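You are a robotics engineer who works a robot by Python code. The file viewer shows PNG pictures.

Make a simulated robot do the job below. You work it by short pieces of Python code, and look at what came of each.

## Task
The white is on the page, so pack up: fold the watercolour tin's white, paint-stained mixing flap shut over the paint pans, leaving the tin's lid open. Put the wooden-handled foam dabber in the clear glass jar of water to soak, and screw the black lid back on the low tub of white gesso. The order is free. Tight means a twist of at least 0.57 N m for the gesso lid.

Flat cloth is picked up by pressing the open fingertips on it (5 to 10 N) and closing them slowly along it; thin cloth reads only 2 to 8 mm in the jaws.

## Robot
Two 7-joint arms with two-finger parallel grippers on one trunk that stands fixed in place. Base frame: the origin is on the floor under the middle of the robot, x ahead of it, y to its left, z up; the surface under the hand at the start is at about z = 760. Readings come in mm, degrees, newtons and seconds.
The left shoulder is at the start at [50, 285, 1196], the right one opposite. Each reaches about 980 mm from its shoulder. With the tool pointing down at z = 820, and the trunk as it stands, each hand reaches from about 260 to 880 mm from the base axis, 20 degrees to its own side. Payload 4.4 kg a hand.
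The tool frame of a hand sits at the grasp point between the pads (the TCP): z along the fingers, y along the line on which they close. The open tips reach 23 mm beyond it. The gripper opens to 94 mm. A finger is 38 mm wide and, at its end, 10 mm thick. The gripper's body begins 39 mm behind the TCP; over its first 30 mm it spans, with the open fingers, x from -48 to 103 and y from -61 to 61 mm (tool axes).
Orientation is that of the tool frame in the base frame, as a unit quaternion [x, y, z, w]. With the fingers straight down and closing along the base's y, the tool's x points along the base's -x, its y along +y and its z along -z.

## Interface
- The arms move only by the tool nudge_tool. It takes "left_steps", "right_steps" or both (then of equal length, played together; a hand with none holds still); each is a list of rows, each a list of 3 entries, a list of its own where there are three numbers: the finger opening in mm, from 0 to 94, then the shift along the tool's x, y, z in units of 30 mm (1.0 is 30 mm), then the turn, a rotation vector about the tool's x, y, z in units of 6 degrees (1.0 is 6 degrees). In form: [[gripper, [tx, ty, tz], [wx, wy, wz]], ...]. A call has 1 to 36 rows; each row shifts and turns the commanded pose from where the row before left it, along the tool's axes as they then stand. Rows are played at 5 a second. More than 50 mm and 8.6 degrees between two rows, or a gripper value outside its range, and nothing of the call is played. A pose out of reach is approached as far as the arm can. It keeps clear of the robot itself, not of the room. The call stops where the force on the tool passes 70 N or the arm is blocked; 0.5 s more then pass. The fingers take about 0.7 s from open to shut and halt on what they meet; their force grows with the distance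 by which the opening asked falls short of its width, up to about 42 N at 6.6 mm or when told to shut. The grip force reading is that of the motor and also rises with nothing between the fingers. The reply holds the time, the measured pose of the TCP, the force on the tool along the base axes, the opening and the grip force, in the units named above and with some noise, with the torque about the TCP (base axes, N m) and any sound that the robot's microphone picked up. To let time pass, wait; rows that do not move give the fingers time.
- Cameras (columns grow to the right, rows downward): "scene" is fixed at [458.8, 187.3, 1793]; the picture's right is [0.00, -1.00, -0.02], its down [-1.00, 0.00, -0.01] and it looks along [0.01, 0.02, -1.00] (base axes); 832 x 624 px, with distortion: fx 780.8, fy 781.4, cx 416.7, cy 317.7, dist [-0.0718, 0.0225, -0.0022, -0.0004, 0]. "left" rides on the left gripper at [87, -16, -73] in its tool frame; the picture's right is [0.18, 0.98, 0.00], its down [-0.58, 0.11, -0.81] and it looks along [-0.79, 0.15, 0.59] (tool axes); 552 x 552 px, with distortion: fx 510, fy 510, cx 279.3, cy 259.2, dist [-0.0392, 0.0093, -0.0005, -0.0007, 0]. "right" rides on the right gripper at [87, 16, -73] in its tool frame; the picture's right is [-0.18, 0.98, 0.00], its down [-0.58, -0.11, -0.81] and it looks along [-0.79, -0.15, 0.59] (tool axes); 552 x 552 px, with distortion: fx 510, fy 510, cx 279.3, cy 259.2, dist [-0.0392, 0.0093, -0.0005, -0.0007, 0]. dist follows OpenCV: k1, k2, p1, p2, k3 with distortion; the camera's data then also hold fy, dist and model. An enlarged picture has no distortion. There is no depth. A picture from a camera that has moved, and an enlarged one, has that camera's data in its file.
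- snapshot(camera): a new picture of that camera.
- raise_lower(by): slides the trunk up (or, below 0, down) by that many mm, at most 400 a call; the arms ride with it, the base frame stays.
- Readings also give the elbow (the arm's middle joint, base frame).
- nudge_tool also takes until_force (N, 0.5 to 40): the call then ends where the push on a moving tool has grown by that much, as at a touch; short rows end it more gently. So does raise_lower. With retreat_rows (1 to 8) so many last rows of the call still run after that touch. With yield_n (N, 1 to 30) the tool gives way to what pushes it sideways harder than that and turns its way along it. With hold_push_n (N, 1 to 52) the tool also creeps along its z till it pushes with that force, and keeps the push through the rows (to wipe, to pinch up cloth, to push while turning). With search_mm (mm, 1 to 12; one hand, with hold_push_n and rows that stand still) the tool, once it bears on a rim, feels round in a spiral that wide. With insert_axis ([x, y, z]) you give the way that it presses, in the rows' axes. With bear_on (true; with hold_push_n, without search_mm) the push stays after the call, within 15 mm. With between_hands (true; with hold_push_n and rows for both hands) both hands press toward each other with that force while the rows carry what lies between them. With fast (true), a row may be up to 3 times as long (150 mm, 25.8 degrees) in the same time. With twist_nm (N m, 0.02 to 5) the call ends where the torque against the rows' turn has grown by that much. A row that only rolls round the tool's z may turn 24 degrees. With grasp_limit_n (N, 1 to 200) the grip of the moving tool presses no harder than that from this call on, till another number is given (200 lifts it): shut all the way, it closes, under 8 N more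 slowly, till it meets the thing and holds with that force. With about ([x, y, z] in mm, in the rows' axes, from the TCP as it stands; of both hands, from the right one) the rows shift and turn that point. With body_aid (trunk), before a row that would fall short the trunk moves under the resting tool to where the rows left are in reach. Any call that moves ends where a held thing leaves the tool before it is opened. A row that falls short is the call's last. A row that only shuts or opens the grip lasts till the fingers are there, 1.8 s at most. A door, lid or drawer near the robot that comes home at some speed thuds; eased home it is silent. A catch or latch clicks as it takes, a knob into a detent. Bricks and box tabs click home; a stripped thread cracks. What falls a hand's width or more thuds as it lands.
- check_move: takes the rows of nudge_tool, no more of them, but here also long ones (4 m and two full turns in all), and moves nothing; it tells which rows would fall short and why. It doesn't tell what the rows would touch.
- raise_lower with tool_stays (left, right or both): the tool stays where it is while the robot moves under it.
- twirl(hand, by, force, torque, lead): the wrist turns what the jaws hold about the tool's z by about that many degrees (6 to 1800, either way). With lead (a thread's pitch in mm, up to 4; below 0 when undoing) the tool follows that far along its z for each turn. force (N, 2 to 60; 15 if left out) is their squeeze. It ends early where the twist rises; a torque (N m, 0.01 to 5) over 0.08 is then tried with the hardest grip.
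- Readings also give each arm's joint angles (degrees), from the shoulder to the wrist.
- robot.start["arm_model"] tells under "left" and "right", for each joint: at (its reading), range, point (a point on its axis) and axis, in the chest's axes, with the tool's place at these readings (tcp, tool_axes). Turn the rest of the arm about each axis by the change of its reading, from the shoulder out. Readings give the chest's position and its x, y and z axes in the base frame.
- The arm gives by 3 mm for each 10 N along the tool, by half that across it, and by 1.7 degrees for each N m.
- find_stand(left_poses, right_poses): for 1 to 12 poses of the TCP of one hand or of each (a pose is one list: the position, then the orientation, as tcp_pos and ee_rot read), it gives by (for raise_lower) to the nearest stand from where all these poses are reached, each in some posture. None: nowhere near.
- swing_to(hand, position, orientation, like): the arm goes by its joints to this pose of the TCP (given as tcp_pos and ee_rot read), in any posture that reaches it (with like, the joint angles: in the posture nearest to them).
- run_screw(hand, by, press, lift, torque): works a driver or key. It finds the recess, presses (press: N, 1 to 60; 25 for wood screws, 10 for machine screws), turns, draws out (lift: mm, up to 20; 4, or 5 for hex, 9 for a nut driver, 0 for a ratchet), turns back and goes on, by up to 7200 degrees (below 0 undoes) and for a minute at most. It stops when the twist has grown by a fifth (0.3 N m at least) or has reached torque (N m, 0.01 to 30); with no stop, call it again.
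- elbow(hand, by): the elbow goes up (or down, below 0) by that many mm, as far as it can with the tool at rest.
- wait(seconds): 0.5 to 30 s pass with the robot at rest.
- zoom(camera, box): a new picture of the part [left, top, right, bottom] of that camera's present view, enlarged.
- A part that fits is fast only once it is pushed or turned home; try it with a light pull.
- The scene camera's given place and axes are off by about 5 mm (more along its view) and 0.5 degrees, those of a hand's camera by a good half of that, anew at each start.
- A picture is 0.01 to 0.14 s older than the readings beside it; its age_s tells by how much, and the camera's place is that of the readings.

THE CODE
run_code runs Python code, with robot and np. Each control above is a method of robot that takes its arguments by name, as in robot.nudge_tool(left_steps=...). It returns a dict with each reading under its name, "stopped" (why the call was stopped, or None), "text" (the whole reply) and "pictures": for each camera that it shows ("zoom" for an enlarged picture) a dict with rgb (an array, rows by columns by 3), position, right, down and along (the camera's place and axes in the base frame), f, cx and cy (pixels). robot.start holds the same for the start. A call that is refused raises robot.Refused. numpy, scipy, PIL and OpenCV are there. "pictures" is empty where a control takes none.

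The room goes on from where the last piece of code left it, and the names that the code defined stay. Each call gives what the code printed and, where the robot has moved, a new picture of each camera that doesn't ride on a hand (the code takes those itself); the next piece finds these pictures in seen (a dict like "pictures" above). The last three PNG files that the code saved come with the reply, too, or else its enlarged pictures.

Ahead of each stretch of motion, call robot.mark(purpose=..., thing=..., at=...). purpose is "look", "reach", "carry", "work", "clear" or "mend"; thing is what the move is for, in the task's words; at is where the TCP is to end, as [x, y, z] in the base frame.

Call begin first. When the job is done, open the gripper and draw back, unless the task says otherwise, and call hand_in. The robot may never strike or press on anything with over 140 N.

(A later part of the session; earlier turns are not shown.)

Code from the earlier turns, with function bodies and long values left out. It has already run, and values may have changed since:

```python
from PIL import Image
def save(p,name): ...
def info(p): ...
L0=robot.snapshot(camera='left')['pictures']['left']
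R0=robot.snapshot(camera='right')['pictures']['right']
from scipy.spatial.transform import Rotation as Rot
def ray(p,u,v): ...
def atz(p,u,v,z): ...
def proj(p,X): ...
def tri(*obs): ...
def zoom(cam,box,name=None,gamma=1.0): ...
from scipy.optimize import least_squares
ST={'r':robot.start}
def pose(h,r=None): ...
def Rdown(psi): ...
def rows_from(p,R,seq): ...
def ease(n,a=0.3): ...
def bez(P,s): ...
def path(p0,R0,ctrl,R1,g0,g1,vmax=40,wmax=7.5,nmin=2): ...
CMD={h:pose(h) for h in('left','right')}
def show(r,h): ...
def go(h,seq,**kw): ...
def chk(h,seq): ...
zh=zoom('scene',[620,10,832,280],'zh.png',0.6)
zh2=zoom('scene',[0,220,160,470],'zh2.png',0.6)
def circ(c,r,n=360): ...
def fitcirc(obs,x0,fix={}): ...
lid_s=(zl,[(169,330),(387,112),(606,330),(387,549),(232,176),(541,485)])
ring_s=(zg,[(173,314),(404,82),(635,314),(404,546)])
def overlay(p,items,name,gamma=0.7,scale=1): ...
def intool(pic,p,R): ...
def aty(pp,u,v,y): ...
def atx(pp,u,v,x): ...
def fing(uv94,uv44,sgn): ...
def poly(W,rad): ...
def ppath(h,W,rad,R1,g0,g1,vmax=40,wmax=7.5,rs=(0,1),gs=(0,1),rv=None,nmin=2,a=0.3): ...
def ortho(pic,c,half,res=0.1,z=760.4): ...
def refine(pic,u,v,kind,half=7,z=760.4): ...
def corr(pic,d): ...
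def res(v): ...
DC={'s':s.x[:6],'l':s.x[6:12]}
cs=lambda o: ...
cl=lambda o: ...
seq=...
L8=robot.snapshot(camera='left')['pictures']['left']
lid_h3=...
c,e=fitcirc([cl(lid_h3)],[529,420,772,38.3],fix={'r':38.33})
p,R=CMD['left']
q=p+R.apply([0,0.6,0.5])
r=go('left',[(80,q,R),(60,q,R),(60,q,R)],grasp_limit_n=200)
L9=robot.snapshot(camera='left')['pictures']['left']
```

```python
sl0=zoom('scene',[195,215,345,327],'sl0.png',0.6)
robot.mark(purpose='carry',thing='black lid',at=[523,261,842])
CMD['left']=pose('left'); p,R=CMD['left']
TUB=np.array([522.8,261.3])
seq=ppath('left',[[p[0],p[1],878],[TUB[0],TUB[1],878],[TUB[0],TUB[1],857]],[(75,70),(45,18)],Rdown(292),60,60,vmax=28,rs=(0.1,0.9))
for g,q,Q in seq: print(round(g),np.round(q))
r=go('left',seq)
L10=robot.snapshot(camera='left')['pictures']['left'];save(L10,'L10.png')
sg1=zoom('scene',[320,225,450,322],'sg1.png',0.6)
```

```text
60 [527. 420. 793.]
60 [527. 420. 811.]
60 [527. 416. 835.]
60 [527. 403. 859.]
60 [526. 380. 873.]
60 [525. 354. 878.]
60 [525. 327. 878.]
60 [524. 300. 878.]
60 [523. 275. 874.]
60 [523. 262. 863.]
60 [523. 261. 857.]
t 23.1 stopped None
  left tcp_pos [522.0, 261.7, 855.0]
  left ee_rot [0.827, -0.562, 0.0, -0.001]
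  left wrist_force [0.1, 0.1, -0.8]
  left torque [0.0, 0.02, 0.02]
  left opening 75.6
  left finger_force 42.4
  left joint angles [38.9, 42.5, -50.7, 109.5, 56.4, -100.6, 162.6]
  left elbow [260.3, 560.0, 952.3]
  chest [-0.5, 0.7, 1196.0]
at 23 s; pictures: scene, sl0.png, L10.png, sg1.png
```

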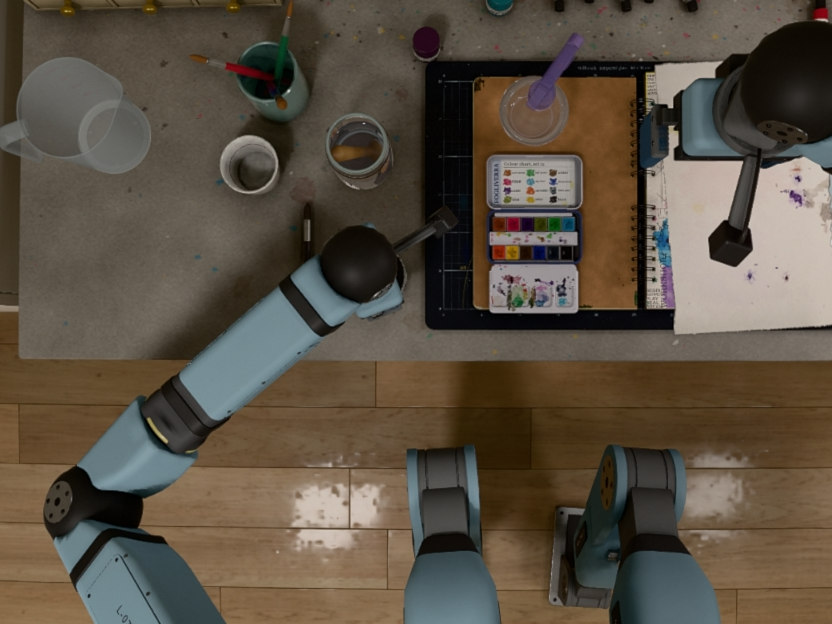

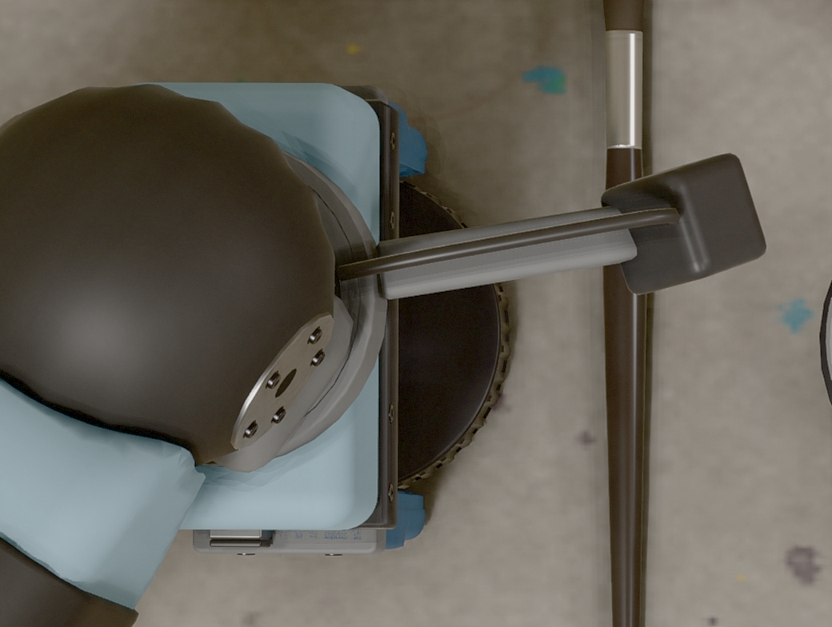

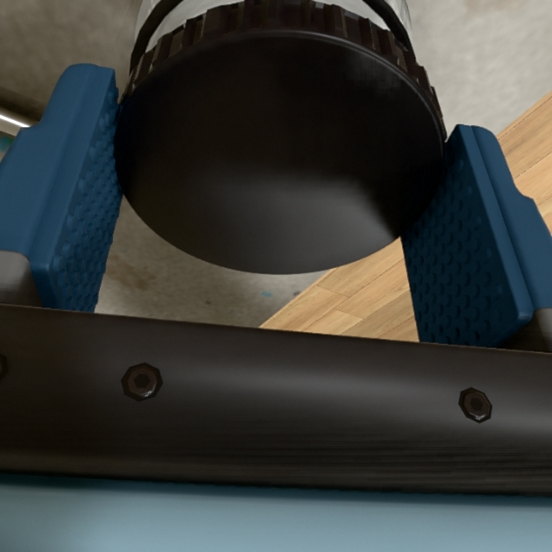

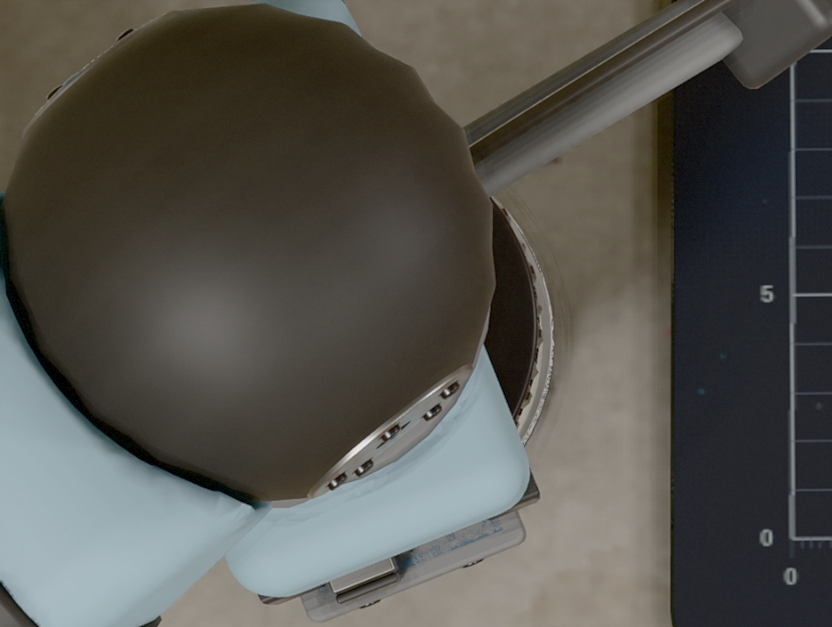

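```python
g1=zoom('left',[105,0,225,120],'g1.png',0.6)
g2=zoom('left',[335,0,455,120],'g2.png',0.6)
g3=zoom('scene',[385,240,425,305],'g3.png',0.6)
```

```text
at 23 s; pictures: g1.png, g2.png, g3.png
```

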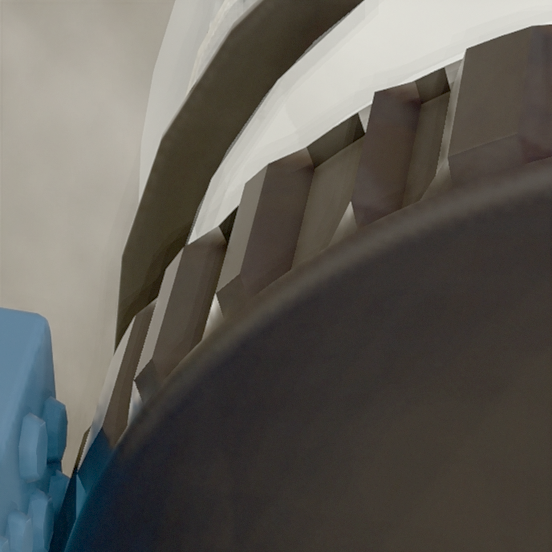

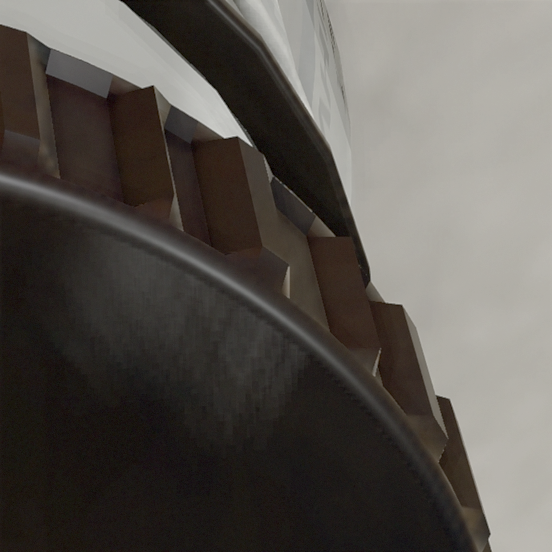

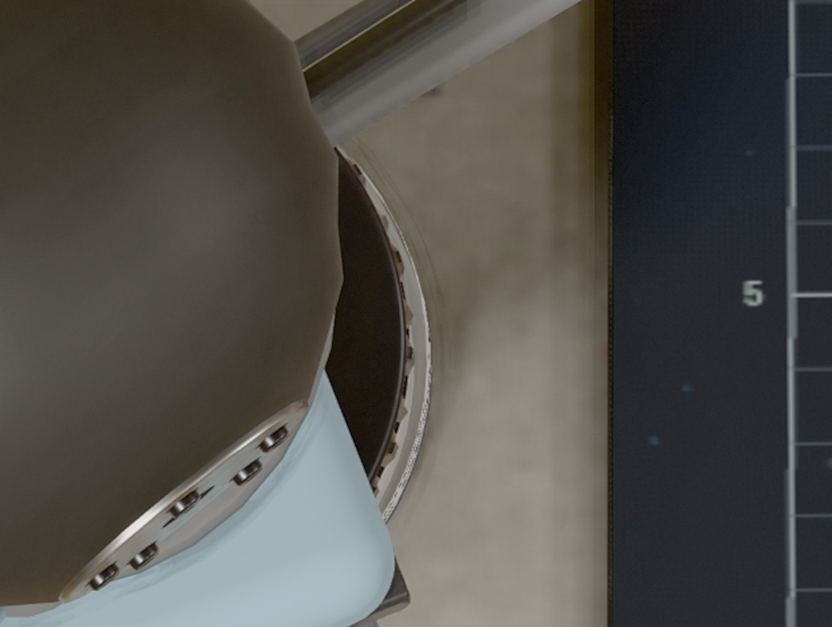

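```python
p,R=pose('left')
lid_h4=(L10,[(114,150),(133,93),(183,52),(275,30),(372,53),(427,100),(446,157),(431,202),(371,251),(277,274),(192,256),(133,202)])
lid_h4a=(g1,[(75,535),(130,430),(200,345),(300,267),(400,211),(540,160)])
lid_h4b=(g2,[(5,173),(100,200),(200,247),(300,312),(380,385),(440,466),(478,545)])
cL,e=fitcirc([cl(lid_h4a),cl(lid_h4b),cl((L10,lid_h4[1][6:]))],[522,261,842,38.3],fix={'r':38.33}); print('lid hand',cL,e,R.inv().apply(cL[:3]-p))
ring_a=(g1,[(116,345),(122,255),(162,140),(233,30)]);ring_b=(g2,[(228,0),(262,40),(328,150),(360,240)])
for z in (811,812,813.2): print('ring hand',fitcirc([cl(ring_a),cl(ring_b)],[522,261,z,39],fix={'z':z}),fitcirc([cl(ring_a),cl(ring_b)],[522,261,z,39],fix={'z':z,'r':39.0}))
lid_s2=(g3,[(338,150),(374,205),(398,275),(405,345),(395,420),(372,480)])
print('lid scene',fitcirc([cs(lid_s2)],[522,261,842,38.3],fix={'r':38.33,'z':cL[2]}))
print('ring scene',fitcirc([cs(ring_s)],[522,261,813,39],fix={'z':813.2}))
print('lid scene on table',fitcirc([cs(lid_s)],[522,420,772,39],fix={'z':772.4}))
overlay(corr(g3,DC['s']),[(circ([523.35,261.15,cL[2]],38.33,180),(255,0,0))],'o.png',0.6,1)
```

```text
lid hand [521.8  261.15 842.41  38.33] 0.38 [ 0.45188749  0.40927216 12.58884006]
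ring hand (array([522.45, 263.23, 811.  ,  38.99]), 0.07) (array([522.44, 263.24, 811.  ,  39.  ]), 0.07)
ring hand (array([522.84, 262.58, 812.  ,  38.66]), 0.07) (array([522.48, 263.05, 812.  ,  39.  ]), 0.12)
ring hand (array([523.31, 261.81, 813.2 ,  38.26]), 0.07) (array([522.54, 262.81, 813.2 ,  39.  ]), 0.21)
lid scene (array([521.97, 259.82, 842.41,  38.33]), 0.04)
ring scene (array([523.06, 261.  , 813.2 ,  38.61]), 0.07)
lid scene on table (array([529.44, 419.12, 772.4 ,  38.45]), 0.08)
at 23 s; pictures: o.png
```

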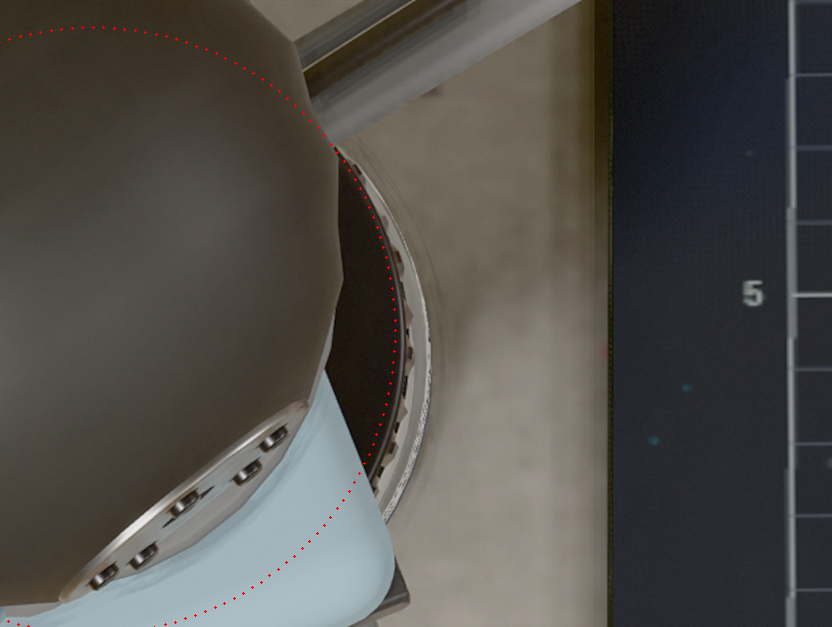

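```python
CMD['left']=pose('left'); p,R=CMD['left']; R1=Rdown(292)
d=np.array([1.1,1.3,0])
seq=[(60,p+d+[0,0,-dz],R1) for dz in (3,6,8,10,11.5,13,14.5,16,17.5,19)]
r=go('left',seq,until_force=4)
L11=robot.snapshot(camera='left')['pictures']['left'];save(L11,'L11.png')
h1=zoom('left',[105,0,225,120],'h1.png',0.6)
h2=zoom('left',[335,0,455,120],'h2.png',0.6)
h3=zoom('scene',[385,240,425,305],'h3.png',0.6)
```

```text
CMD reset to measured
t: 25.2
left_tcp_pos: [523.7, 263.1, 844.9]
left_ee_rot: [0.83, -0.558, -0.001, 0.0]
left_wrist_force: [-0.1, -0.6, 1.6]
left_torque: [-0.01, -0.05, 0.03]
left_opening: 75.6
left_finger_force: 41.1
left_joint angles: [38.0, 42.4, -50.8, 108.6, 55.5, -99.5, 162.4]
left_elbow: [259.2, 556.6, 952.4]
right_tcp_pos: [621.0, -52.9, 1125.0]
right_ee_rot: [0.0, 1.0, 0.0, -0.001]
right_wrist_force: [0.5, 0.5, -0.1]
right_torque: [-0.02, -0.01, 0.02]
right_opening: 93.9
right_finger_force: 0.1
right_joint angles: [90.1, 19.4, -77.5, 86.9, -90.6, 102.5, -112.5]
right_elbow: [452.7, -403.8, 1200.6]
left joints allow a turn about the tool's z of: [340.0, -20.0]
trunk travel left (down, up): [-275.0, 288.0]
chest position: [-0.6, 0.8, 1196.0]
chest axes: [[1.0, 0.0, 0.0002], [0.0, 1.0, 0.0], [-0.0002, 0.0, 1.0]]
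stopped in row 8 (left hand): the force on the tool changed by as much as was asked; the commanded pose now lies on the row's line, as far along as the tool got
at 25 s; pictures: scene, h1.png, h2.png, h3.png
```

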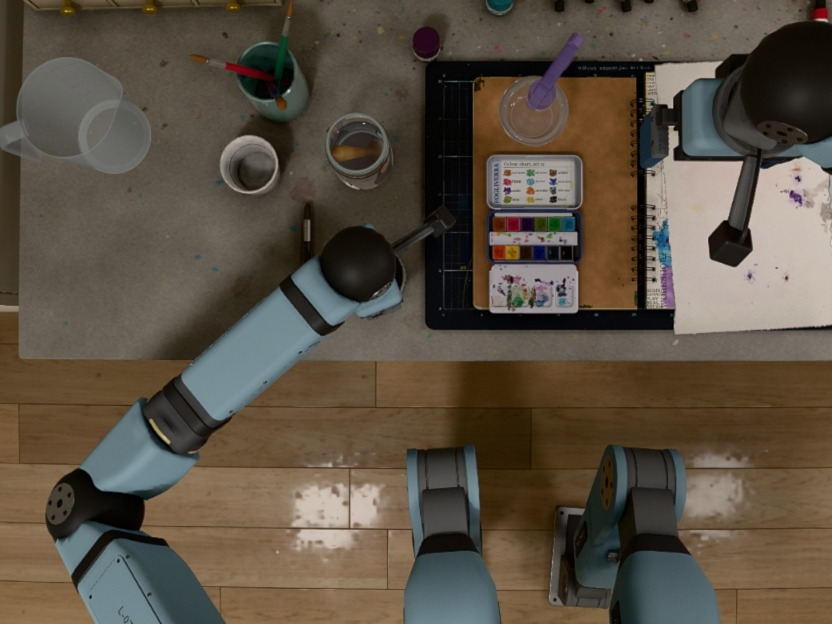

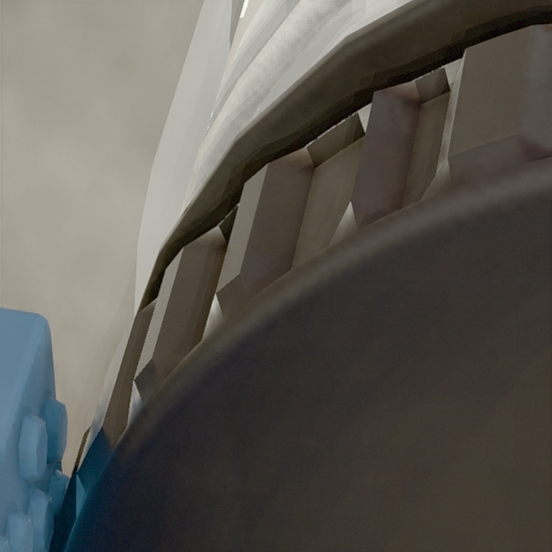

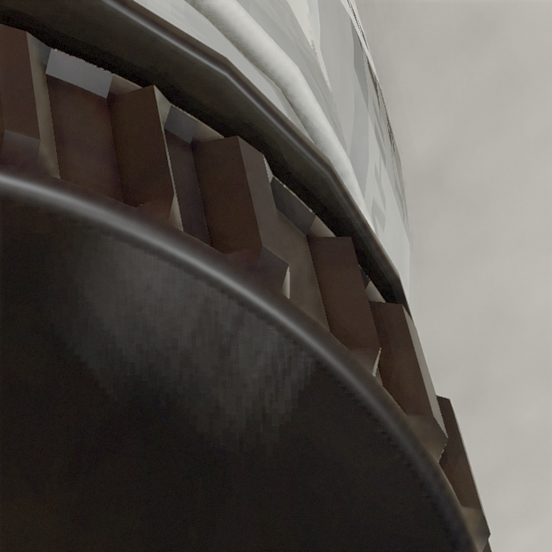

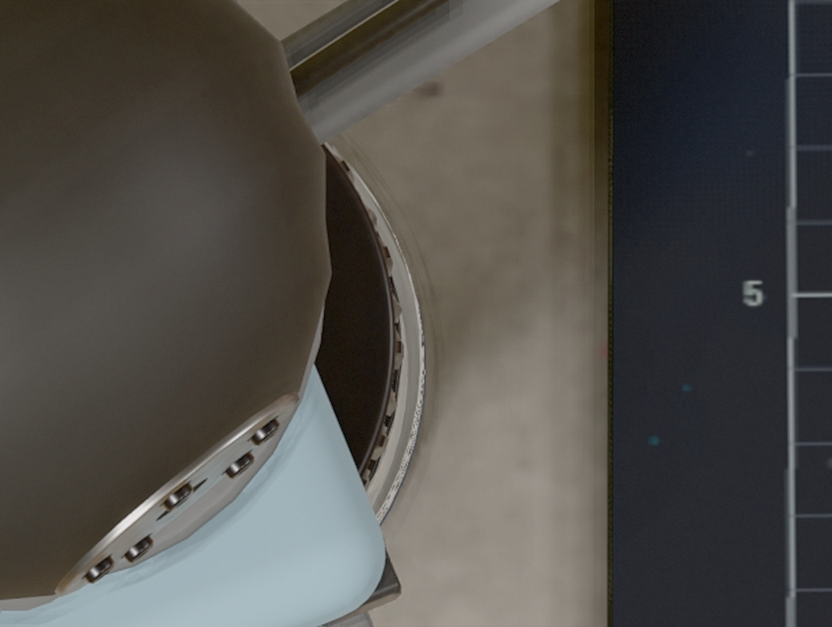

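```python
p,R=pose('left')
ring_a=(h1,[(139,305),(160,250),(233,145),(348,36),(420,0)]);ring_b=(h2,[(228,60),(328,160),(397,272),(165,8)])
c,e=fitcirc([cl(ring_a),cl(ring_b)],[523,262,812,38.65],fix={'r':38.65});print(c,e,R.inv().apply(c[:3]-p))
c,e=fitcirc([cl(ring_a),cl(ring_b)],[523,262,812,38.65]);print(c,e,R.inv().apply(c[:3]-p))
lid_s3=(h3,[(325,145),(362,203),(387,275),(394,345),(384,420),(362,478)])
print('lid scene',fitcirc([cs(lid_s3)],[522,261,832,38.3],fix={'r':38.33,'z':831}))
save(L11,'L11.png')
```

```text
[521.75 263.23 811.2   38.65] 0.13 [-0.80045553  1.71910143 33.7033138 ]
[569.04 189.64 916.64   0.  ] 0.0 [ 85.02034691 -14.17984768 -71.89706066]
lid scene (array([522.91, 261.57, 831.  ,  38.33]), 0.11)
at 25 s; pictures: L11.png
```

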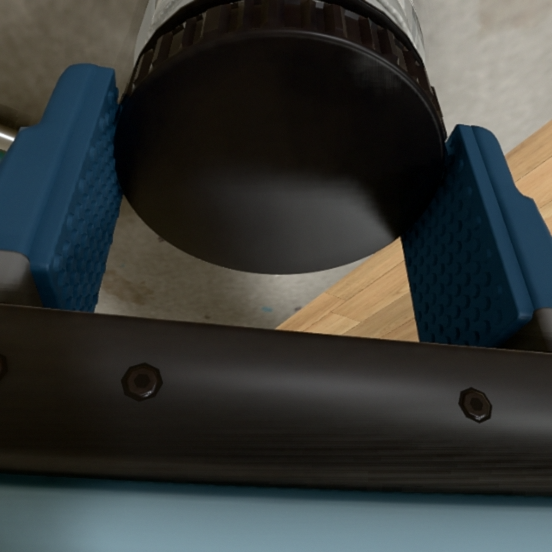

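```python
k1=zoom('left',[90,0,470,300],'k1.png',0.5)
print(k1['rgb'].shape)
c,e=fitcirc([cl(ring_a),cl(ring_b)],[523,262,812,38.65],fix={'r':38.65})
cl3=p+R.apply([0.45,0.41,12.59])
overlay(corr(L11,DC['l']),[(circ(c[:3],38.65,180),(255,0,0)),(circ(cl3,38.33,180),(0,255,0)),(circ(cl3-[0,0,11.3],39.3,180),(255,255,0))],'o.png',0.5,3)
im=Image.open('o.png').crop((270,0,1430,900));im.save('o.png')
```

```text
(552, 552, 3)
at 25 s; pictures: k1.png, o.png
```

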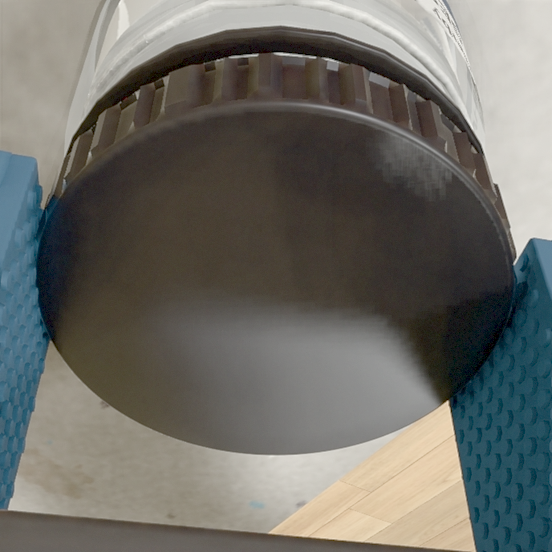

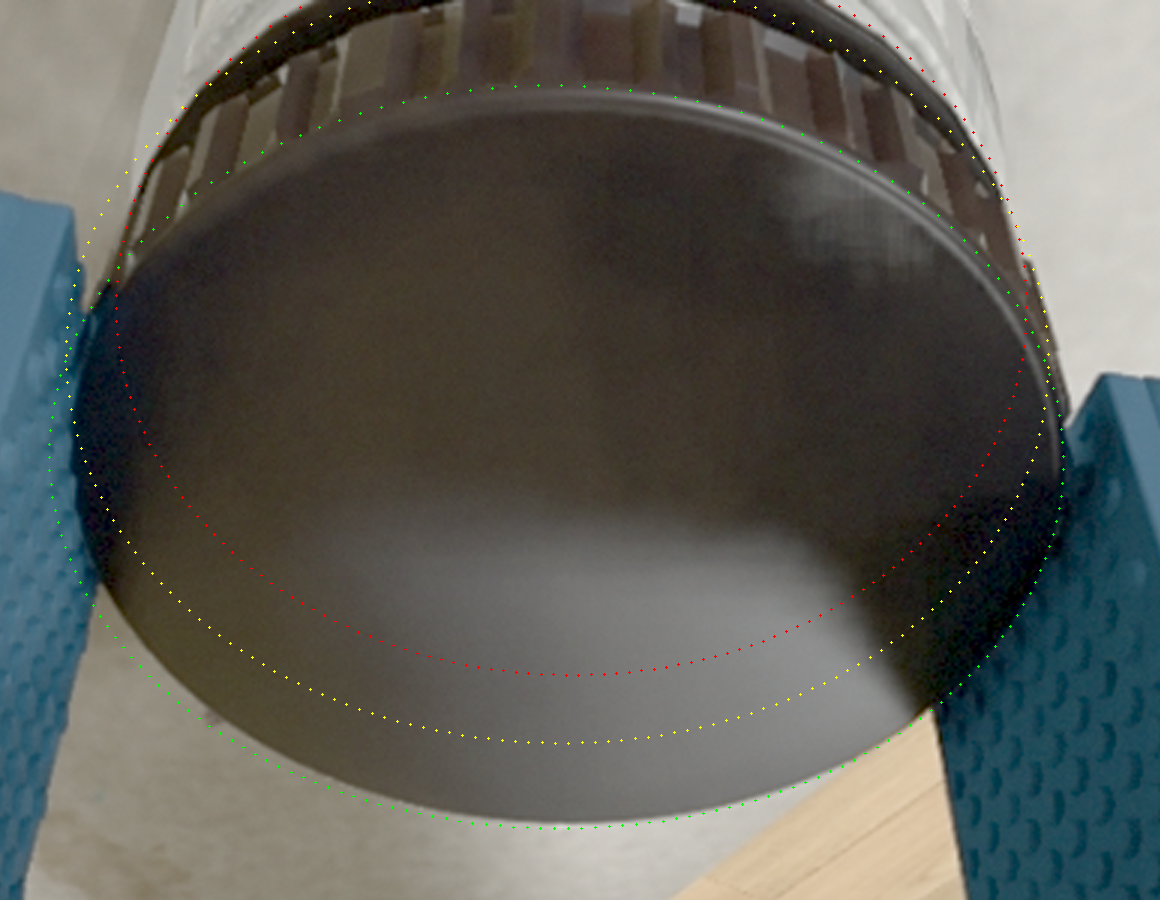

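```python
def nominal(pic,hand='left'):
    s=-1 if hand=='left' else 1
    q=dict(pic); q['position']=np.array([87,16*s,-73.])
    al=np.array([-0.7924,-0.148*s,0.5919]); ri=np.array([-0.1836*s,0.983,0]); al/=np.linalg.norm(al); ri-=al*(ri@al); ri/=np.linalg.norm(ri)
    q['right'],q['along'],q['down']=ri,al,np.cross(al,ri); return q
print(info(intool(L11,p,R)))
tl=lambda o:(corr(nominal(o[0]),DC['l']),o[1])
lidk=(k1,[(37,262),(52,212),(110,146),(190,109),(272,99),(370,112),(450,160),(500,225),(514,280),(500,340),(452,399),(370,441),(272,455),(180,440),(100,398),(50,340)])
ringk=(k1,[(66,152),(98,100),(140,64),(195,36),(260,25),(335,33),(398,58),(447,97),(480,145)])
c1_,e=fitcirc([tl(lidk)],[0,0,13,38.3],fix={'r':38.33});print('lid',c1_,e)
c2_,e=fitcirc([tl(ringk)],[0,0,33,38.3],fix={'r':38.65});print('ring',c2_,e)
c2b,e=fitcirc([tl(ring_a),tl(ring_b)],[0,0,33,38.3],fix={'r':38.65});print('ring',c2b,e)
print('lid',fitcirc([tl(lid_h4a),tl(lid_h4b),tl((k1,lidk[1][9:]))],[0,0,13,38.3],fix={'r':38.33}))
overlay(tl((k1,0))[0],[(circ(c2b[:3],38.65,180),(255,0,0)),(circ(c1_[:3],38.33,180),(0,255,0)),(circ(c1_[:3]+[0,0,11.3],39.3,180),(255,255,0))],'o.png',0.5,2)
```

```text
{'position': [86.3624, -14.4531, -72.1596], 'right': [0.1846, 0.9829, 0.0016], 'down': [-0.5812, 0.1103, -0.8063], 'along': [-0.7926, 0.1479, 0.5916], 'f': 510.0, 'cx': 279.3, 'cy': 259.2, 'fy': 510.0, 'dist': [-0.0392, 0.0093, -0.0005, -0.0007, 0.0], 'model': None, 'age_s': 0.039}
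lid [ 0.53 -0.   12.89 38.33] 0.26
ring [-0.61  0.08 33.89 38.65] 0.1
ring [-0.12  0.23 32.81 38.65] 0.13
lid (array([6.500e-01, 3.000e-02, 1.278e+01, 3.833e+01]), 0.15)
at 25 s; pictures: o.png
```

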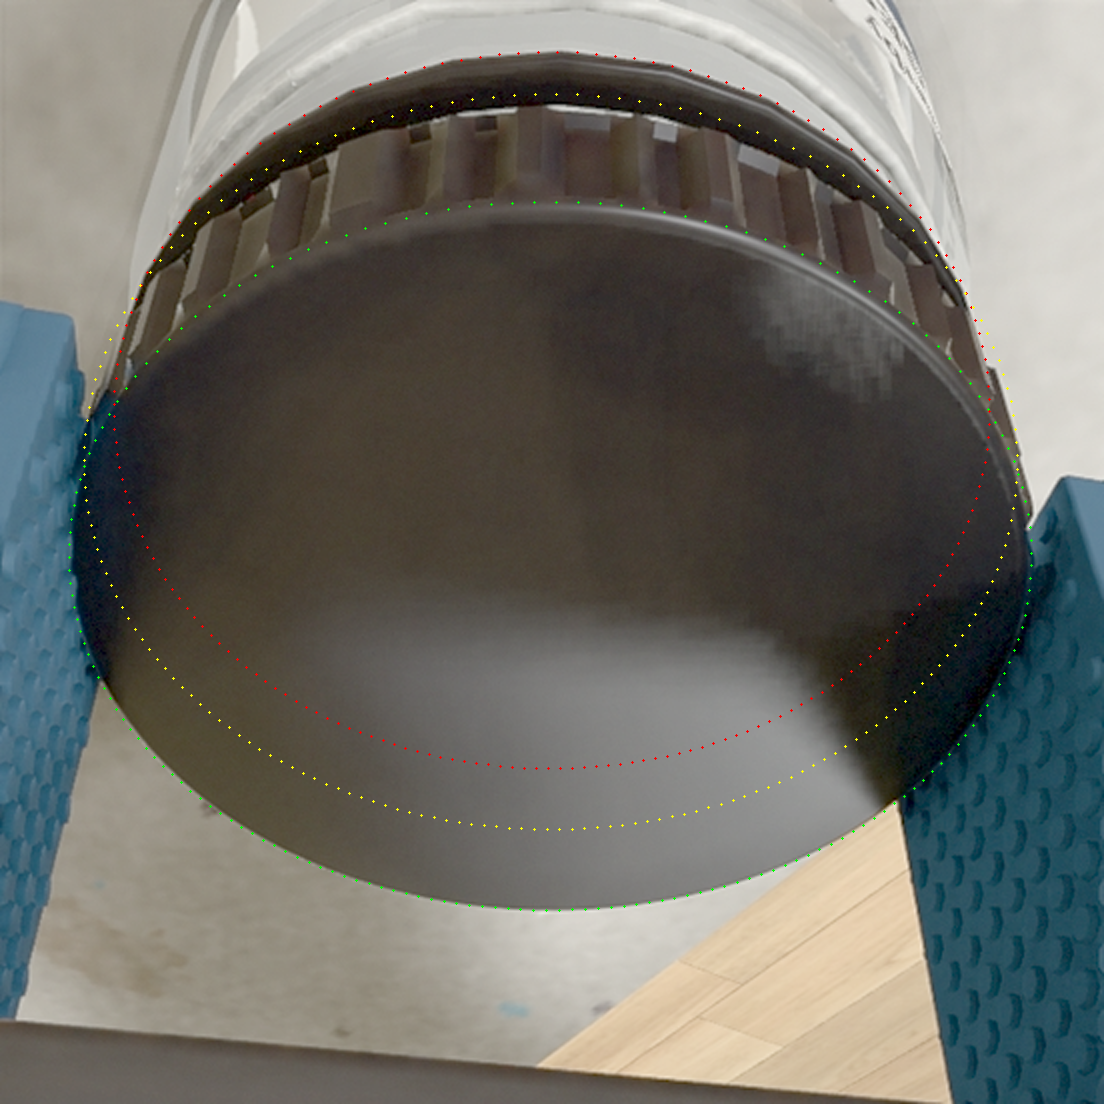

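```python
robot.mark(purpose='work',thing='black lid on the gesso tub',at=[523,262,840])
def truepose(pic,hand='left'):
    n=nominal(pic,hand); Mn=np.stack([n['right'],n['down'],n['along']],1); M=np.stack([pic['right'],pic['down'],pic['along']],1)
    Rr=Rot.from_matrix(M@Mn.T); return np.array(pic['position'])-Rr.apply(n['position']),Rr
def yaw(R):
    x=R.apply([1,0,0]); return np.degrees(np.arctan2(x[1],x[0]))%360
print(truepose(L11)[0],yaw(truepose(L11)[1]))
rows=[[60,[0,0,0],[0,0,0]]]*2+[[60,[0,0,0],[0,0,w/6]] for w in [6,12]+[16]*9+[12,6]]
r=robot.nudge_tool(left_steps=rows,hold_push_n=14,twist_nm=0.22); ST['r']=r; print(r['text'])
L12=robot.snapshot(camera='left')['pictures']['left'];print(truepose(L12)[0],yaw(truepose(L12)[1]))
k2=zoom('left',[90,0,470,300],'k2.png',0.5)
k3=zoom('scene',[320,225,450,322],'k3.png',0.6)
```

```text
[522.0337525  263.14426757 844.09465048] 292.22984162044327
t: 28.6
left_tcp_pos: [524.9, 262.3, 843.0]
left_ee_rot: [0.557, 0.83, -0.002, 0.0]
left_wrist_force: [0.5, -1.6, 11.8]
left_torque: [0.06, 0.23, 0.07]
left_opening: 75.6
left_finger_force: 42.2
left_joint angles: [53.9, 48.4, -72.1, 108.2, 65.1, -87.5, -11.2]
left_elbow: [290.9, 585.7, 1030.0]
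right_tcp_pos: [618.4, -53.9, 1126.3]
right_ee_rot: [0.0, 1.0, 0.0, 0.0]
right_wrist_force: [-0.3, -0.1, -0.2]
right_torque: [0.0, 0.02, 0.02]
right_opening: 93.9
right_finger_force: 0.1
right_joint angles: [90.1, 19.4, -77.5, 86.9, -90.6, 102.5, -112.6]
right_elbow: [452.7, -403.8, 1200.6]
left joints allow a turn about the tool's z of: [160.0, -200.0]
trunk travel left (down, up): [-275.0, 288.0]
chest position: [-1.0, -0.9, 1196.2]
chest axes: [[1.0, 0.0001, 0.001], [-0.0001, 1.0, 0.0005], [-0.001, -0.0005, 1.0]]
[523.78791964 261.13337899 842.36623017] 112.32751444020685
at 29 s; pictures: scene, k2.png, k3.png
```

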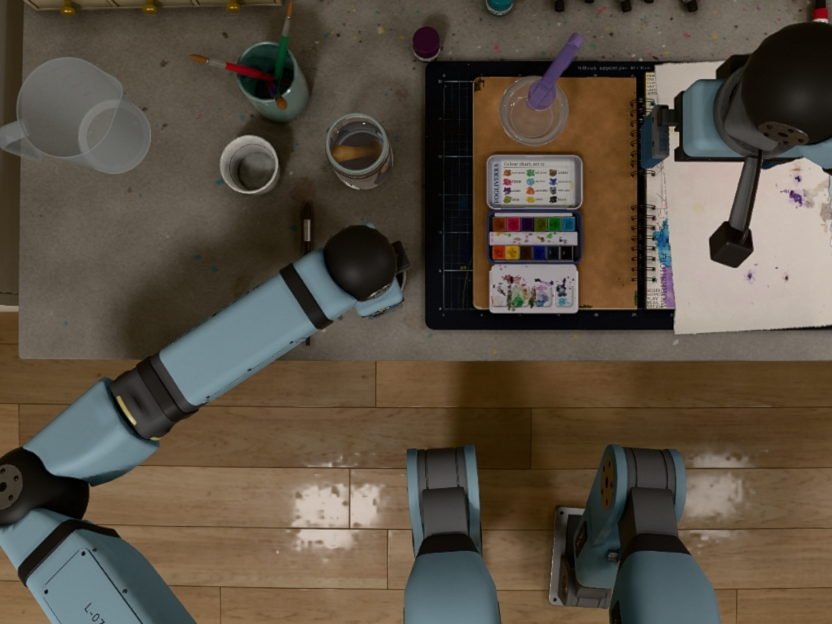

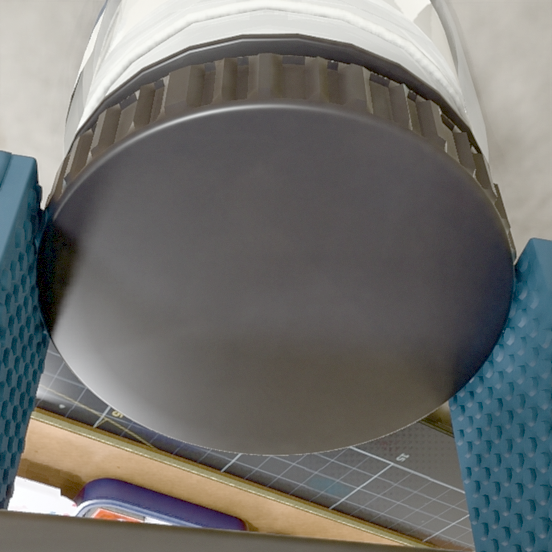

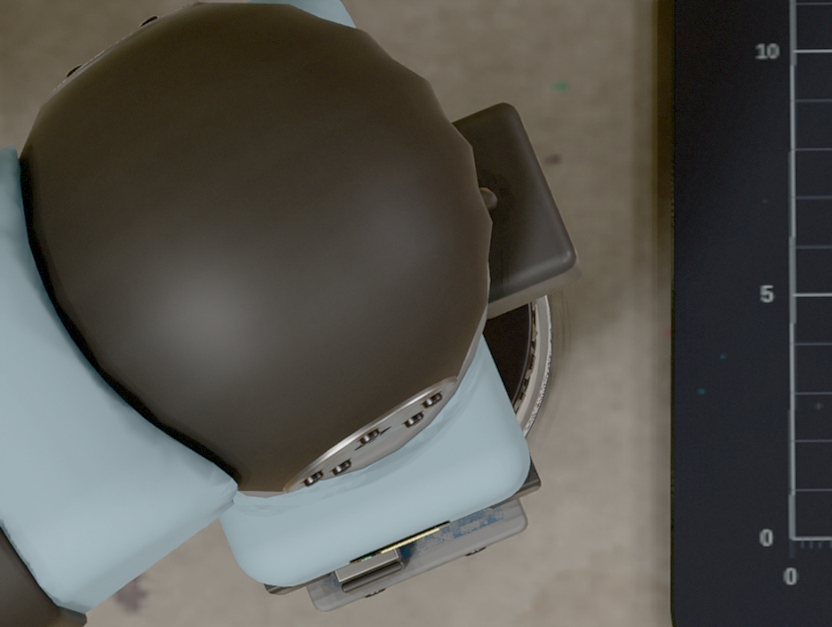

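```python
rows=[[60,[0,0,0],[0,0,w/6]] for w in [6,12]+[14]*8+[12,8,5]]
r=robot.nudge_tool(left_steps=rows,hold_push_n=20,twist_nm=0.22); ST['r']=r; print(r['text'])
L13=robot.snapshot(camera='left')['pictures']['left'];print(truepose(L13)[0],yaw(truepose(L13)[1]))
k4=zoom('left',[90,0,470,300],'k4.png',0.5)
k5=zoom('scene',[320,225,450,322],'k5.png',0.6)
```

```text
t: 32.5
left_tcp_pos: [524.5, 260.5, 839.5]
left_ee_rot: [0.932, -0.363, 0.002, -0.002]
left_wrist_force: [0.4, 0.3, 20.1]
left_torque: [0.07, -0.06, 0.2]
left_opening: 75.6
left_finger_force: 41.8
left_joint angles: [64.8, 49.7, -86.2, 108.1, 69.4, -80.4, -162.8]
left_elbow: [311.7, 593.0, 1076.9]
right_tcp_pos: [617.9, -54.3, 1126.7]
right_ee_rot: [0.0, 1.0, 0.001, 0.0]
right_wrist_force: [0.2, 0.4, 0.2]
right_torque: [-0.01, 0.01, 0.0]
right_opening: 93.9
right_finger_force: 0.1
right_joint angles: [90.1, 19.4, -77.5, 86.9, -90.6, 102.5, -112.5]
right_elbow: [452.7, -403.8, 1200.6]
left joints allow a turn about the tool's z of: [10.0, -360.0]
trunk travel left (down, up): [-275.0, 288.0]
chest position: [-1.5, -1.2, 1196.3]
chest axes: [[1.0, 0.0, 0.0016], [0.0, 1.0, 0.0008], [-0.0016, -0.0008, 1.0]]
[524.5838067  261.62535387 841.97672626] 317.3590077278888
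at 32 s; pictures: scene, k4.png, k5.png
```

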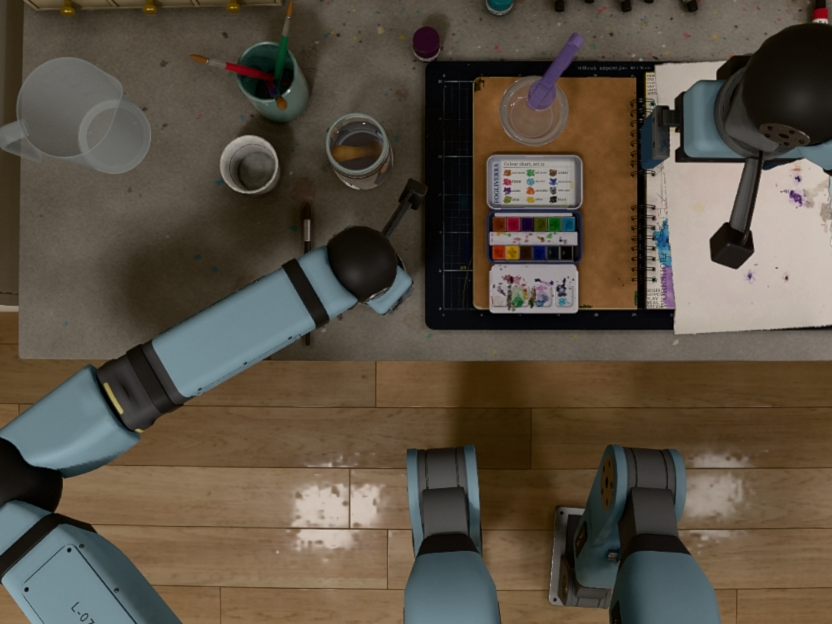

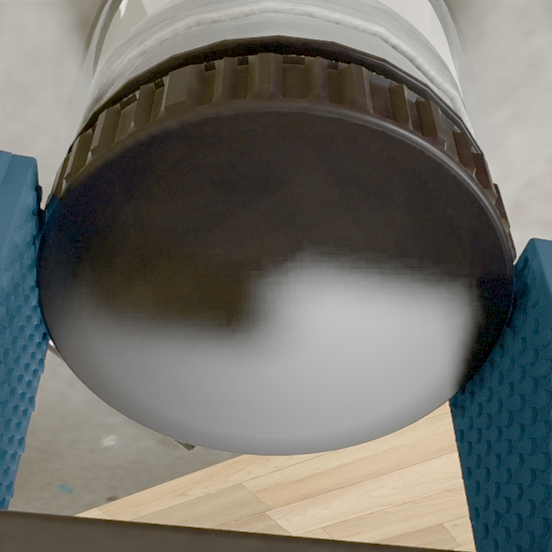

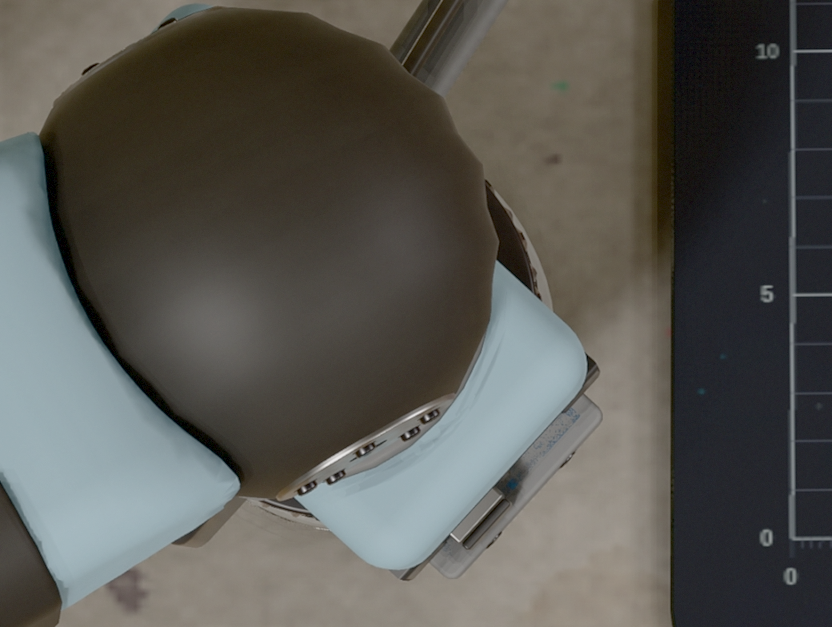

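```python
pl0,Rl0=truepose(L0); pr0,Rr0=truepose(R0,'right')
Tz=intool(corr(zh2,DC['s']),pl0,Rl0)
for n,uv in dict(top_near=(112,28),low_near=(163,42)).items(): print('box',n,np.round(atx(Tz,*uv,-48),1))
print('box root low',np.round(atx(Tz,164,97,-29),1))
p12,R12=truepose(L12); Tk=intool(corr(k3,DC['s']),p12,R12)
for z in(-70,-90,-110): print(z,[np.round(atz(Tk,*uv,z),1) for uv in[(510,103),(577,262)]])
Tr=intool(corr(zh,DC['s']),pr0,Rr0)
for n,uv in dict(a=(572,107),b=(538,140),c=(620,107)).items(): print('rbox',n,np.round(atx(Tr,*uv,-48),1))
for z in(-65,-80,-95): print('cube',z,[np.round(atz(Tr,*uv,z),1) for uv in[(517,520),(520,570),(583,597),(621,553),(552,490)]])
print('body',[np.round(aty(Tz,*uv,-48),1) for uv in[(245,120),(245,275),(215,100),(215,288),(279,115),(279,282)]])
def Rzx(z,x):
    z=np.array(z,float);z/=np.linalg.norm(z);x=np.array(x,float);x-=z*(x@z);x/=np.linalg.norm(x);return Rot.from_matrix(np.stack([x,np.cross(z,x),z],1))
AM=robot.start['arm_model']
def fk(h,q,chest=np.array([0,0,1195.])):
    m=AM[h];Rr=Rot.identity();t=np.zeros(3);pts=[]
    for i in range(7):
        a=np.array(m['axis'][i]);a/=np.linalg.norm(a);c=np.array(m['point'][i]);pts.append(Rr.apply(c)+t+chest)
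        Ri=Rot.from_rotvec(a*np.radians(q[i]-m['at'][i])); t=t+Rr.apply(c-Ri.apply(c)); Rr=Rr*Ri
    return Rr.apply(m['tcp'])+t+chest,Rr*Rot.from_matrix(np.array(m['tool_axes']).T),np.array(pts)
def iktrack(h,q0,seq):
    q=np.array(q0,float);lo,hi=np.array(AM[h]['range']).T;out=[]
    for g,p_,R_ in seq:
        qq=q.copy()
        def f(v):
            a,b,_=fk(h,v);return np.r_[a-p_,np.degrees((b*R_.inv()).as_rotvec())*3,(v-qq)*0.02]
        s=least_squares(f,np.clip(q,lo+.1,hi-.1),bounds=(lo,hi));q=s.x;out.append((q.copy(),np.linalg.norm(s.fun[:6]),fk(h,q)[2][3]))
    return out
CMD['right']=pose('right')
for az in (30,45,60):
    a=np.radians(az);zd_=np.array([np.cos(a),np.sin(a),0]);Rt=Rzx(zd_,[0,0,-1]);G=np.array([523,261,915.])-zd_*10
    seq=ppath('right',[G-zd_*170+[0,0,20],G-zd_*75],[(200,80)],Rt,94,94,rs=(0,0.85))
    o=iktrack('right',ST['r']['right_joint angles'],seq);print(az,len(seq),np.round(o[-1][0]),max(x[1] for x in o),np.round(o[-1][2]))
    chk('right',seq)
```

```text
box top_near [-48.  -12.1 -75.5]
box low_near [-48.   -9.8 -40.8]
box root low [-29.  -22.  -64.6]
-70 [array([-47.1,  16.2, -70. ]), array([-47.4, -14.4, -70. ])]
-90 [array([-47.1,  13.8, -90. ]), array([-47.4, -16.1, -90. ])]
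-110 [array([ -47. ,   11.3, -110. ]), array([ -47.3,  -17.9, -110. ])]
rbox a [-48.   11.9 -75. ]
rbox b [-48.   11.1 -42.1]
rbox c [-48.   -4.1 -74.8]
cube -65 [array([ 89.3,  26.9, -65. ]), array([106.3,  26. , -65. ]), array([115.5,   4.7, -65. ]), array([100.5,  -8.1, -65. ]), array([ 79.1,  15.1, -65. ])]
cube -80 [array([ 91.2,  32.3, -80. ]), array([107.7,  31.3, -80. ]), array([116.7,  10.7, -80. ]), array([102.1,  -1.9, -80. ]), array([ 81.2,  20.8, -80. ])]
cube -95 [array([ 93. ,  37.7, -95. ]), array([109.1,  36.7, -95. ]), array([117.8,  16.6, -95. ]), array([103.6,   4.4, -95. ]), array([ 83.3,  26.4, -95. ])]
body [array([-21.9, -48. , -68.9]), array([ 23.4, -48. , -68.2]), array([-26.1, -48. , -88. ]), array([ 26.9, -48. , -87.2]), array([-25.2, -48. , -45.7]), array([ 25.6, -48. , -45. ])]
30 19 [ 100.  -23. -130.  100. -164.   85.  -46.] 47.118293547585886 [ 427. -107. 1247.]
right hand would fall short: row 14, 15, 16, 17, 18, 19 (row 14: joint 2, 5 at its end (1 is at the shoulder); short by 26.0 mm and 7.0 degrees; another posture of the arm reaches the last pose; with body_aid the robot looks for a place from which the rows are in reach)
45 20 [ 107.  -23. -134.  103. -164.   74.  -42.] 70.27993091608741 [ 418. -108. 1293.]
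right hand would fall short: row 12, 13, 14, 15, 16, 17, 18 (row 12: joint 5 at its end (1 is at the shoulder); short by 24.0 mm and 7.0 degrees; another posture of the arm reaches the last pose; with body_aid the robot looks for a place from which the rows are in reach)
60 21 [  24.    4.  -59.  100. -164.   18. -172.] 5.8460745369524965 [ 228. -300.  814.]
right hand would fall short: row 13, 14, 15, 16, 17, 18, 19, 21 (row 13: joint 5 at its end (1 is at the shoulder); short by 22.0 mm and 7.0 degrees; another posture of the arm reaches the last pose; with body_aid the robot looks for a place from which the rows are in reach)
at 32 s; pictures: scene
```

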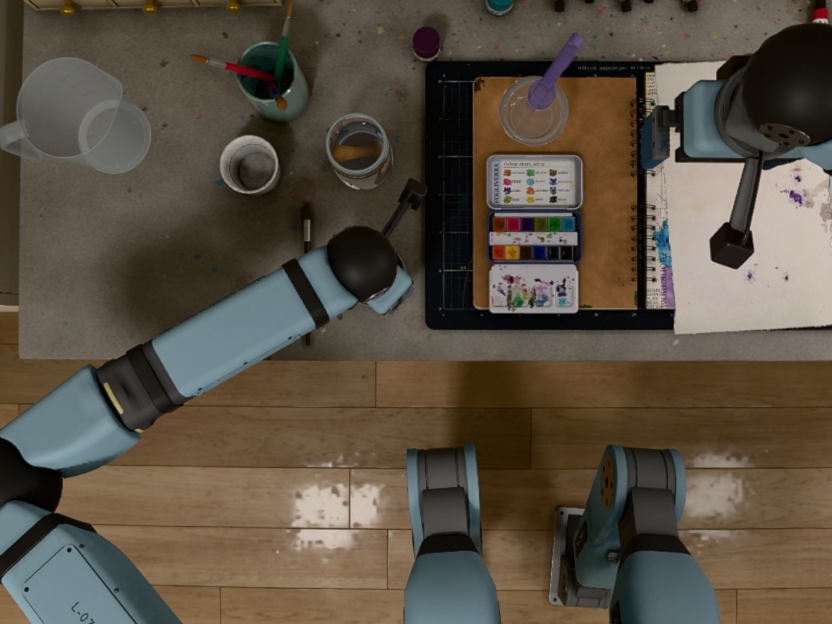

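```python
q0=ST['r']['right_joint angles']
for cam in (1,-1):
  for az in (50,70,90,110):
    for alt in (0,1):
        a=np.radians(az);zd_=np.array([np.cos(a),np.sin(a),0]);Rt=Rzx(zd_,[0,0,cam]);G=np.array([523,261,860. if cam>0 else 925.])-zd_*10
        rv=(CMD['right'][1].inv()*Rt).as_rotvec();n=np.linalg.norm(rv)
        if alt: rv=rv/n*(n-2*np.pi)
        if np.degrees(np.linalg.norm(rv))>245: continue
        seq=ppath('right',[G-zd_*130+[0,0,20],G-zd_*70],[(200,55)],Rt,94,94,rs=(0,0.9),rv=rv)
        o=iktrack('right',q0,seq)
        t=robot.check_move(right_steps=rows_from(*CMD['right'],seq))['text'] if len(seq)<=36 else 'long'
        print('cam',cam,'az',az,'alt',alt,'n',len(seq),'ang',round(np.degrees(np.linalg.norm(rv))),np.round(o[-1][0]),round(max(x[1] for x in o),1),np.round(o[-1][2]),t[:130])
```

```text
cam 1 az 50 alt 0 n 28 ang 145 [   4.   -9.  -45.   95. -163.   15.  -20.] 0.0 [  89. -202.  785.] every row is in reach
cam 1 az 50 alt 1 n 41 ang 215 [ 109.  -23. -141.  106. -164.   70. -172.] 169.5 [ 415. -109. 1308.] long
cam 1 az 70 alt 0 n 25 ang 132 [  27.    7.  -62.   91. -108.   11.  -45.] 0.0 [ 247. -315.  824.] every row is in reach
cam 1 az 70 alt 1 n 44 ang 228 [ 113.  -23. -142.  105. -164.   63. -172.] 200.9 [ 408. -110. 1329.] long
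cam 1 az 90 alt 0 n 23 ang 120 [ 32.   4. -57.  80. -68.  36. -82.] 0.0 [ 282. -301.  845.] every row is in reach
cam 1 az 90 alt 1 n 46 ang 240 [ 115.  -23. -143.  103. -164.   55. -172.] 244.1 [ 403. -110. 1342.] long
cam 1 az 110 alt 0 n 21 ang 109 [ 42.  -1. -58.  62. -55.  61. -92.] 0.0 [ 337. -262.  888.] every row is in reach
cam -1 az 50 alt 0 n 19 ang 100 [ 110.  -23. -134.  104. -164.   69.  -41.] 77.9 [ 413. -108. 1313.] right hand would fall short: row 12, 13, 14, 15, 16, 17, 18 (row 12: joint 5 at its end (1 is at the shoulder); short by 24.0 mm a
cam -1 az 70 alt 0 n 21 ang 109 [  39.   11.  -72.   97. -164.   10. -155.] 0.0 [ 319. -345.  878.] every row is in reach
cam -1 az 90 alt 0 n 23 ang 120 [  74.   11. -109.   87. -127.  -23. -160.] 0.0 [ 449. -344. 1077.] every row is in reach
cam -1 az 90 alt 1 n 46 ang 240 [  69.   12. -102.   87.   38.   19.   31.] 36.6 [ 437. -353. 1046.] long
cam -1 az 110 alt 0 n 25 ang 132 [  89.   -3. -132.   70. -129.  -55. -141.] 37.5 [ 468. -248. 1175.] right hand would fall short: row 14, 15, 16, 17, 18, 19, 20, 21 (row 14: joint 7 at its end (1 is at the shoulder); short by 12.0 
cam -1 az 110 alt 1 n 44 ang 228 [  77.    5. -110.   70.   19.   46.   56.] 50.2 [ 457. -299. 1091.] long
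at 32 s; pictures: scene
```

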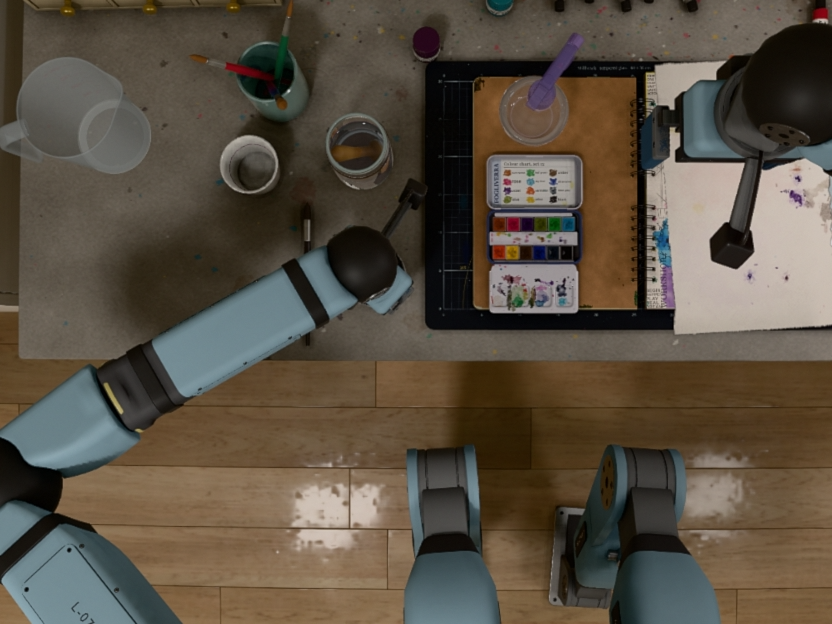

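```python
robot.mark(purpose='carry',thing='low tub of white gesso',at=[523,261,945])
rows=[[60,[0,0,-dz/30],[0,0,0]] for dz in (3,4,4,2,0,0,0)]
r=robot.nudge_tool(left_steps=rows); ST['r']=r; print(r['text'])
L14=robot.snapshot(camera='left')['pictures']['left'];print(truepose(L14)[0],yaw(truepose(L14)[1]))
k6=zoom('left',[90,0,470,300],'k6.png',0.5)
```

```text
t: 33.9
left_tcp_pos: [523.7, 262.6, 844.1]
left_ee_rot: [0.931, -0.366, -0.003, 0.0]
left_wrist_force: [-0.3, 0.5, -1.5]
left_mean force: [0.18, 0.01, -1.7]
left_torque: [-0.02, -0.01, -0.03]
left_opening: 75.6
left_finger_force: 42.2
left_joint angles: [65.1, 49.9, -86.0, 108.5, 70.0, -81.1, -163.1]
left_elbow: [311.3, 592.2, 1075.7]
right_tcp_pos: [621.4, -53.3, 1126.6]
right_ee_rot: [0.0, 1.0, 0.0, -0.001]
right_wrist_force: [0.5, 0.4, -0.2]
right_mean force: [0.01, -0.41, -0.1]
right_torque: [0.02, 0.01, -0.03]
right_opening: 93.9
right_finger_force: 0.1
right_joint angles: [90.1, 19.4, -77.4, 86.9, -90.6, 102.6, -112.6]
right_elbow: [452.7, -403.8, 1200.6]
left joints allow a turn about the tool's z of: [10.0, -360.0]
trunk travel left (down, up): [-275.0, 288.0]
chest position: [-0.1, -0.5, 1196.5]
chest axes: [[1.0, 0.0, -0.0001], [0.0, 1.0, 0.0], [0.0001, 0.0, 1.0]]
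[523.71011314 264.05233506 844.77925812] 317.2266680698011
at 34 s; pictures: scene, k6.png
```

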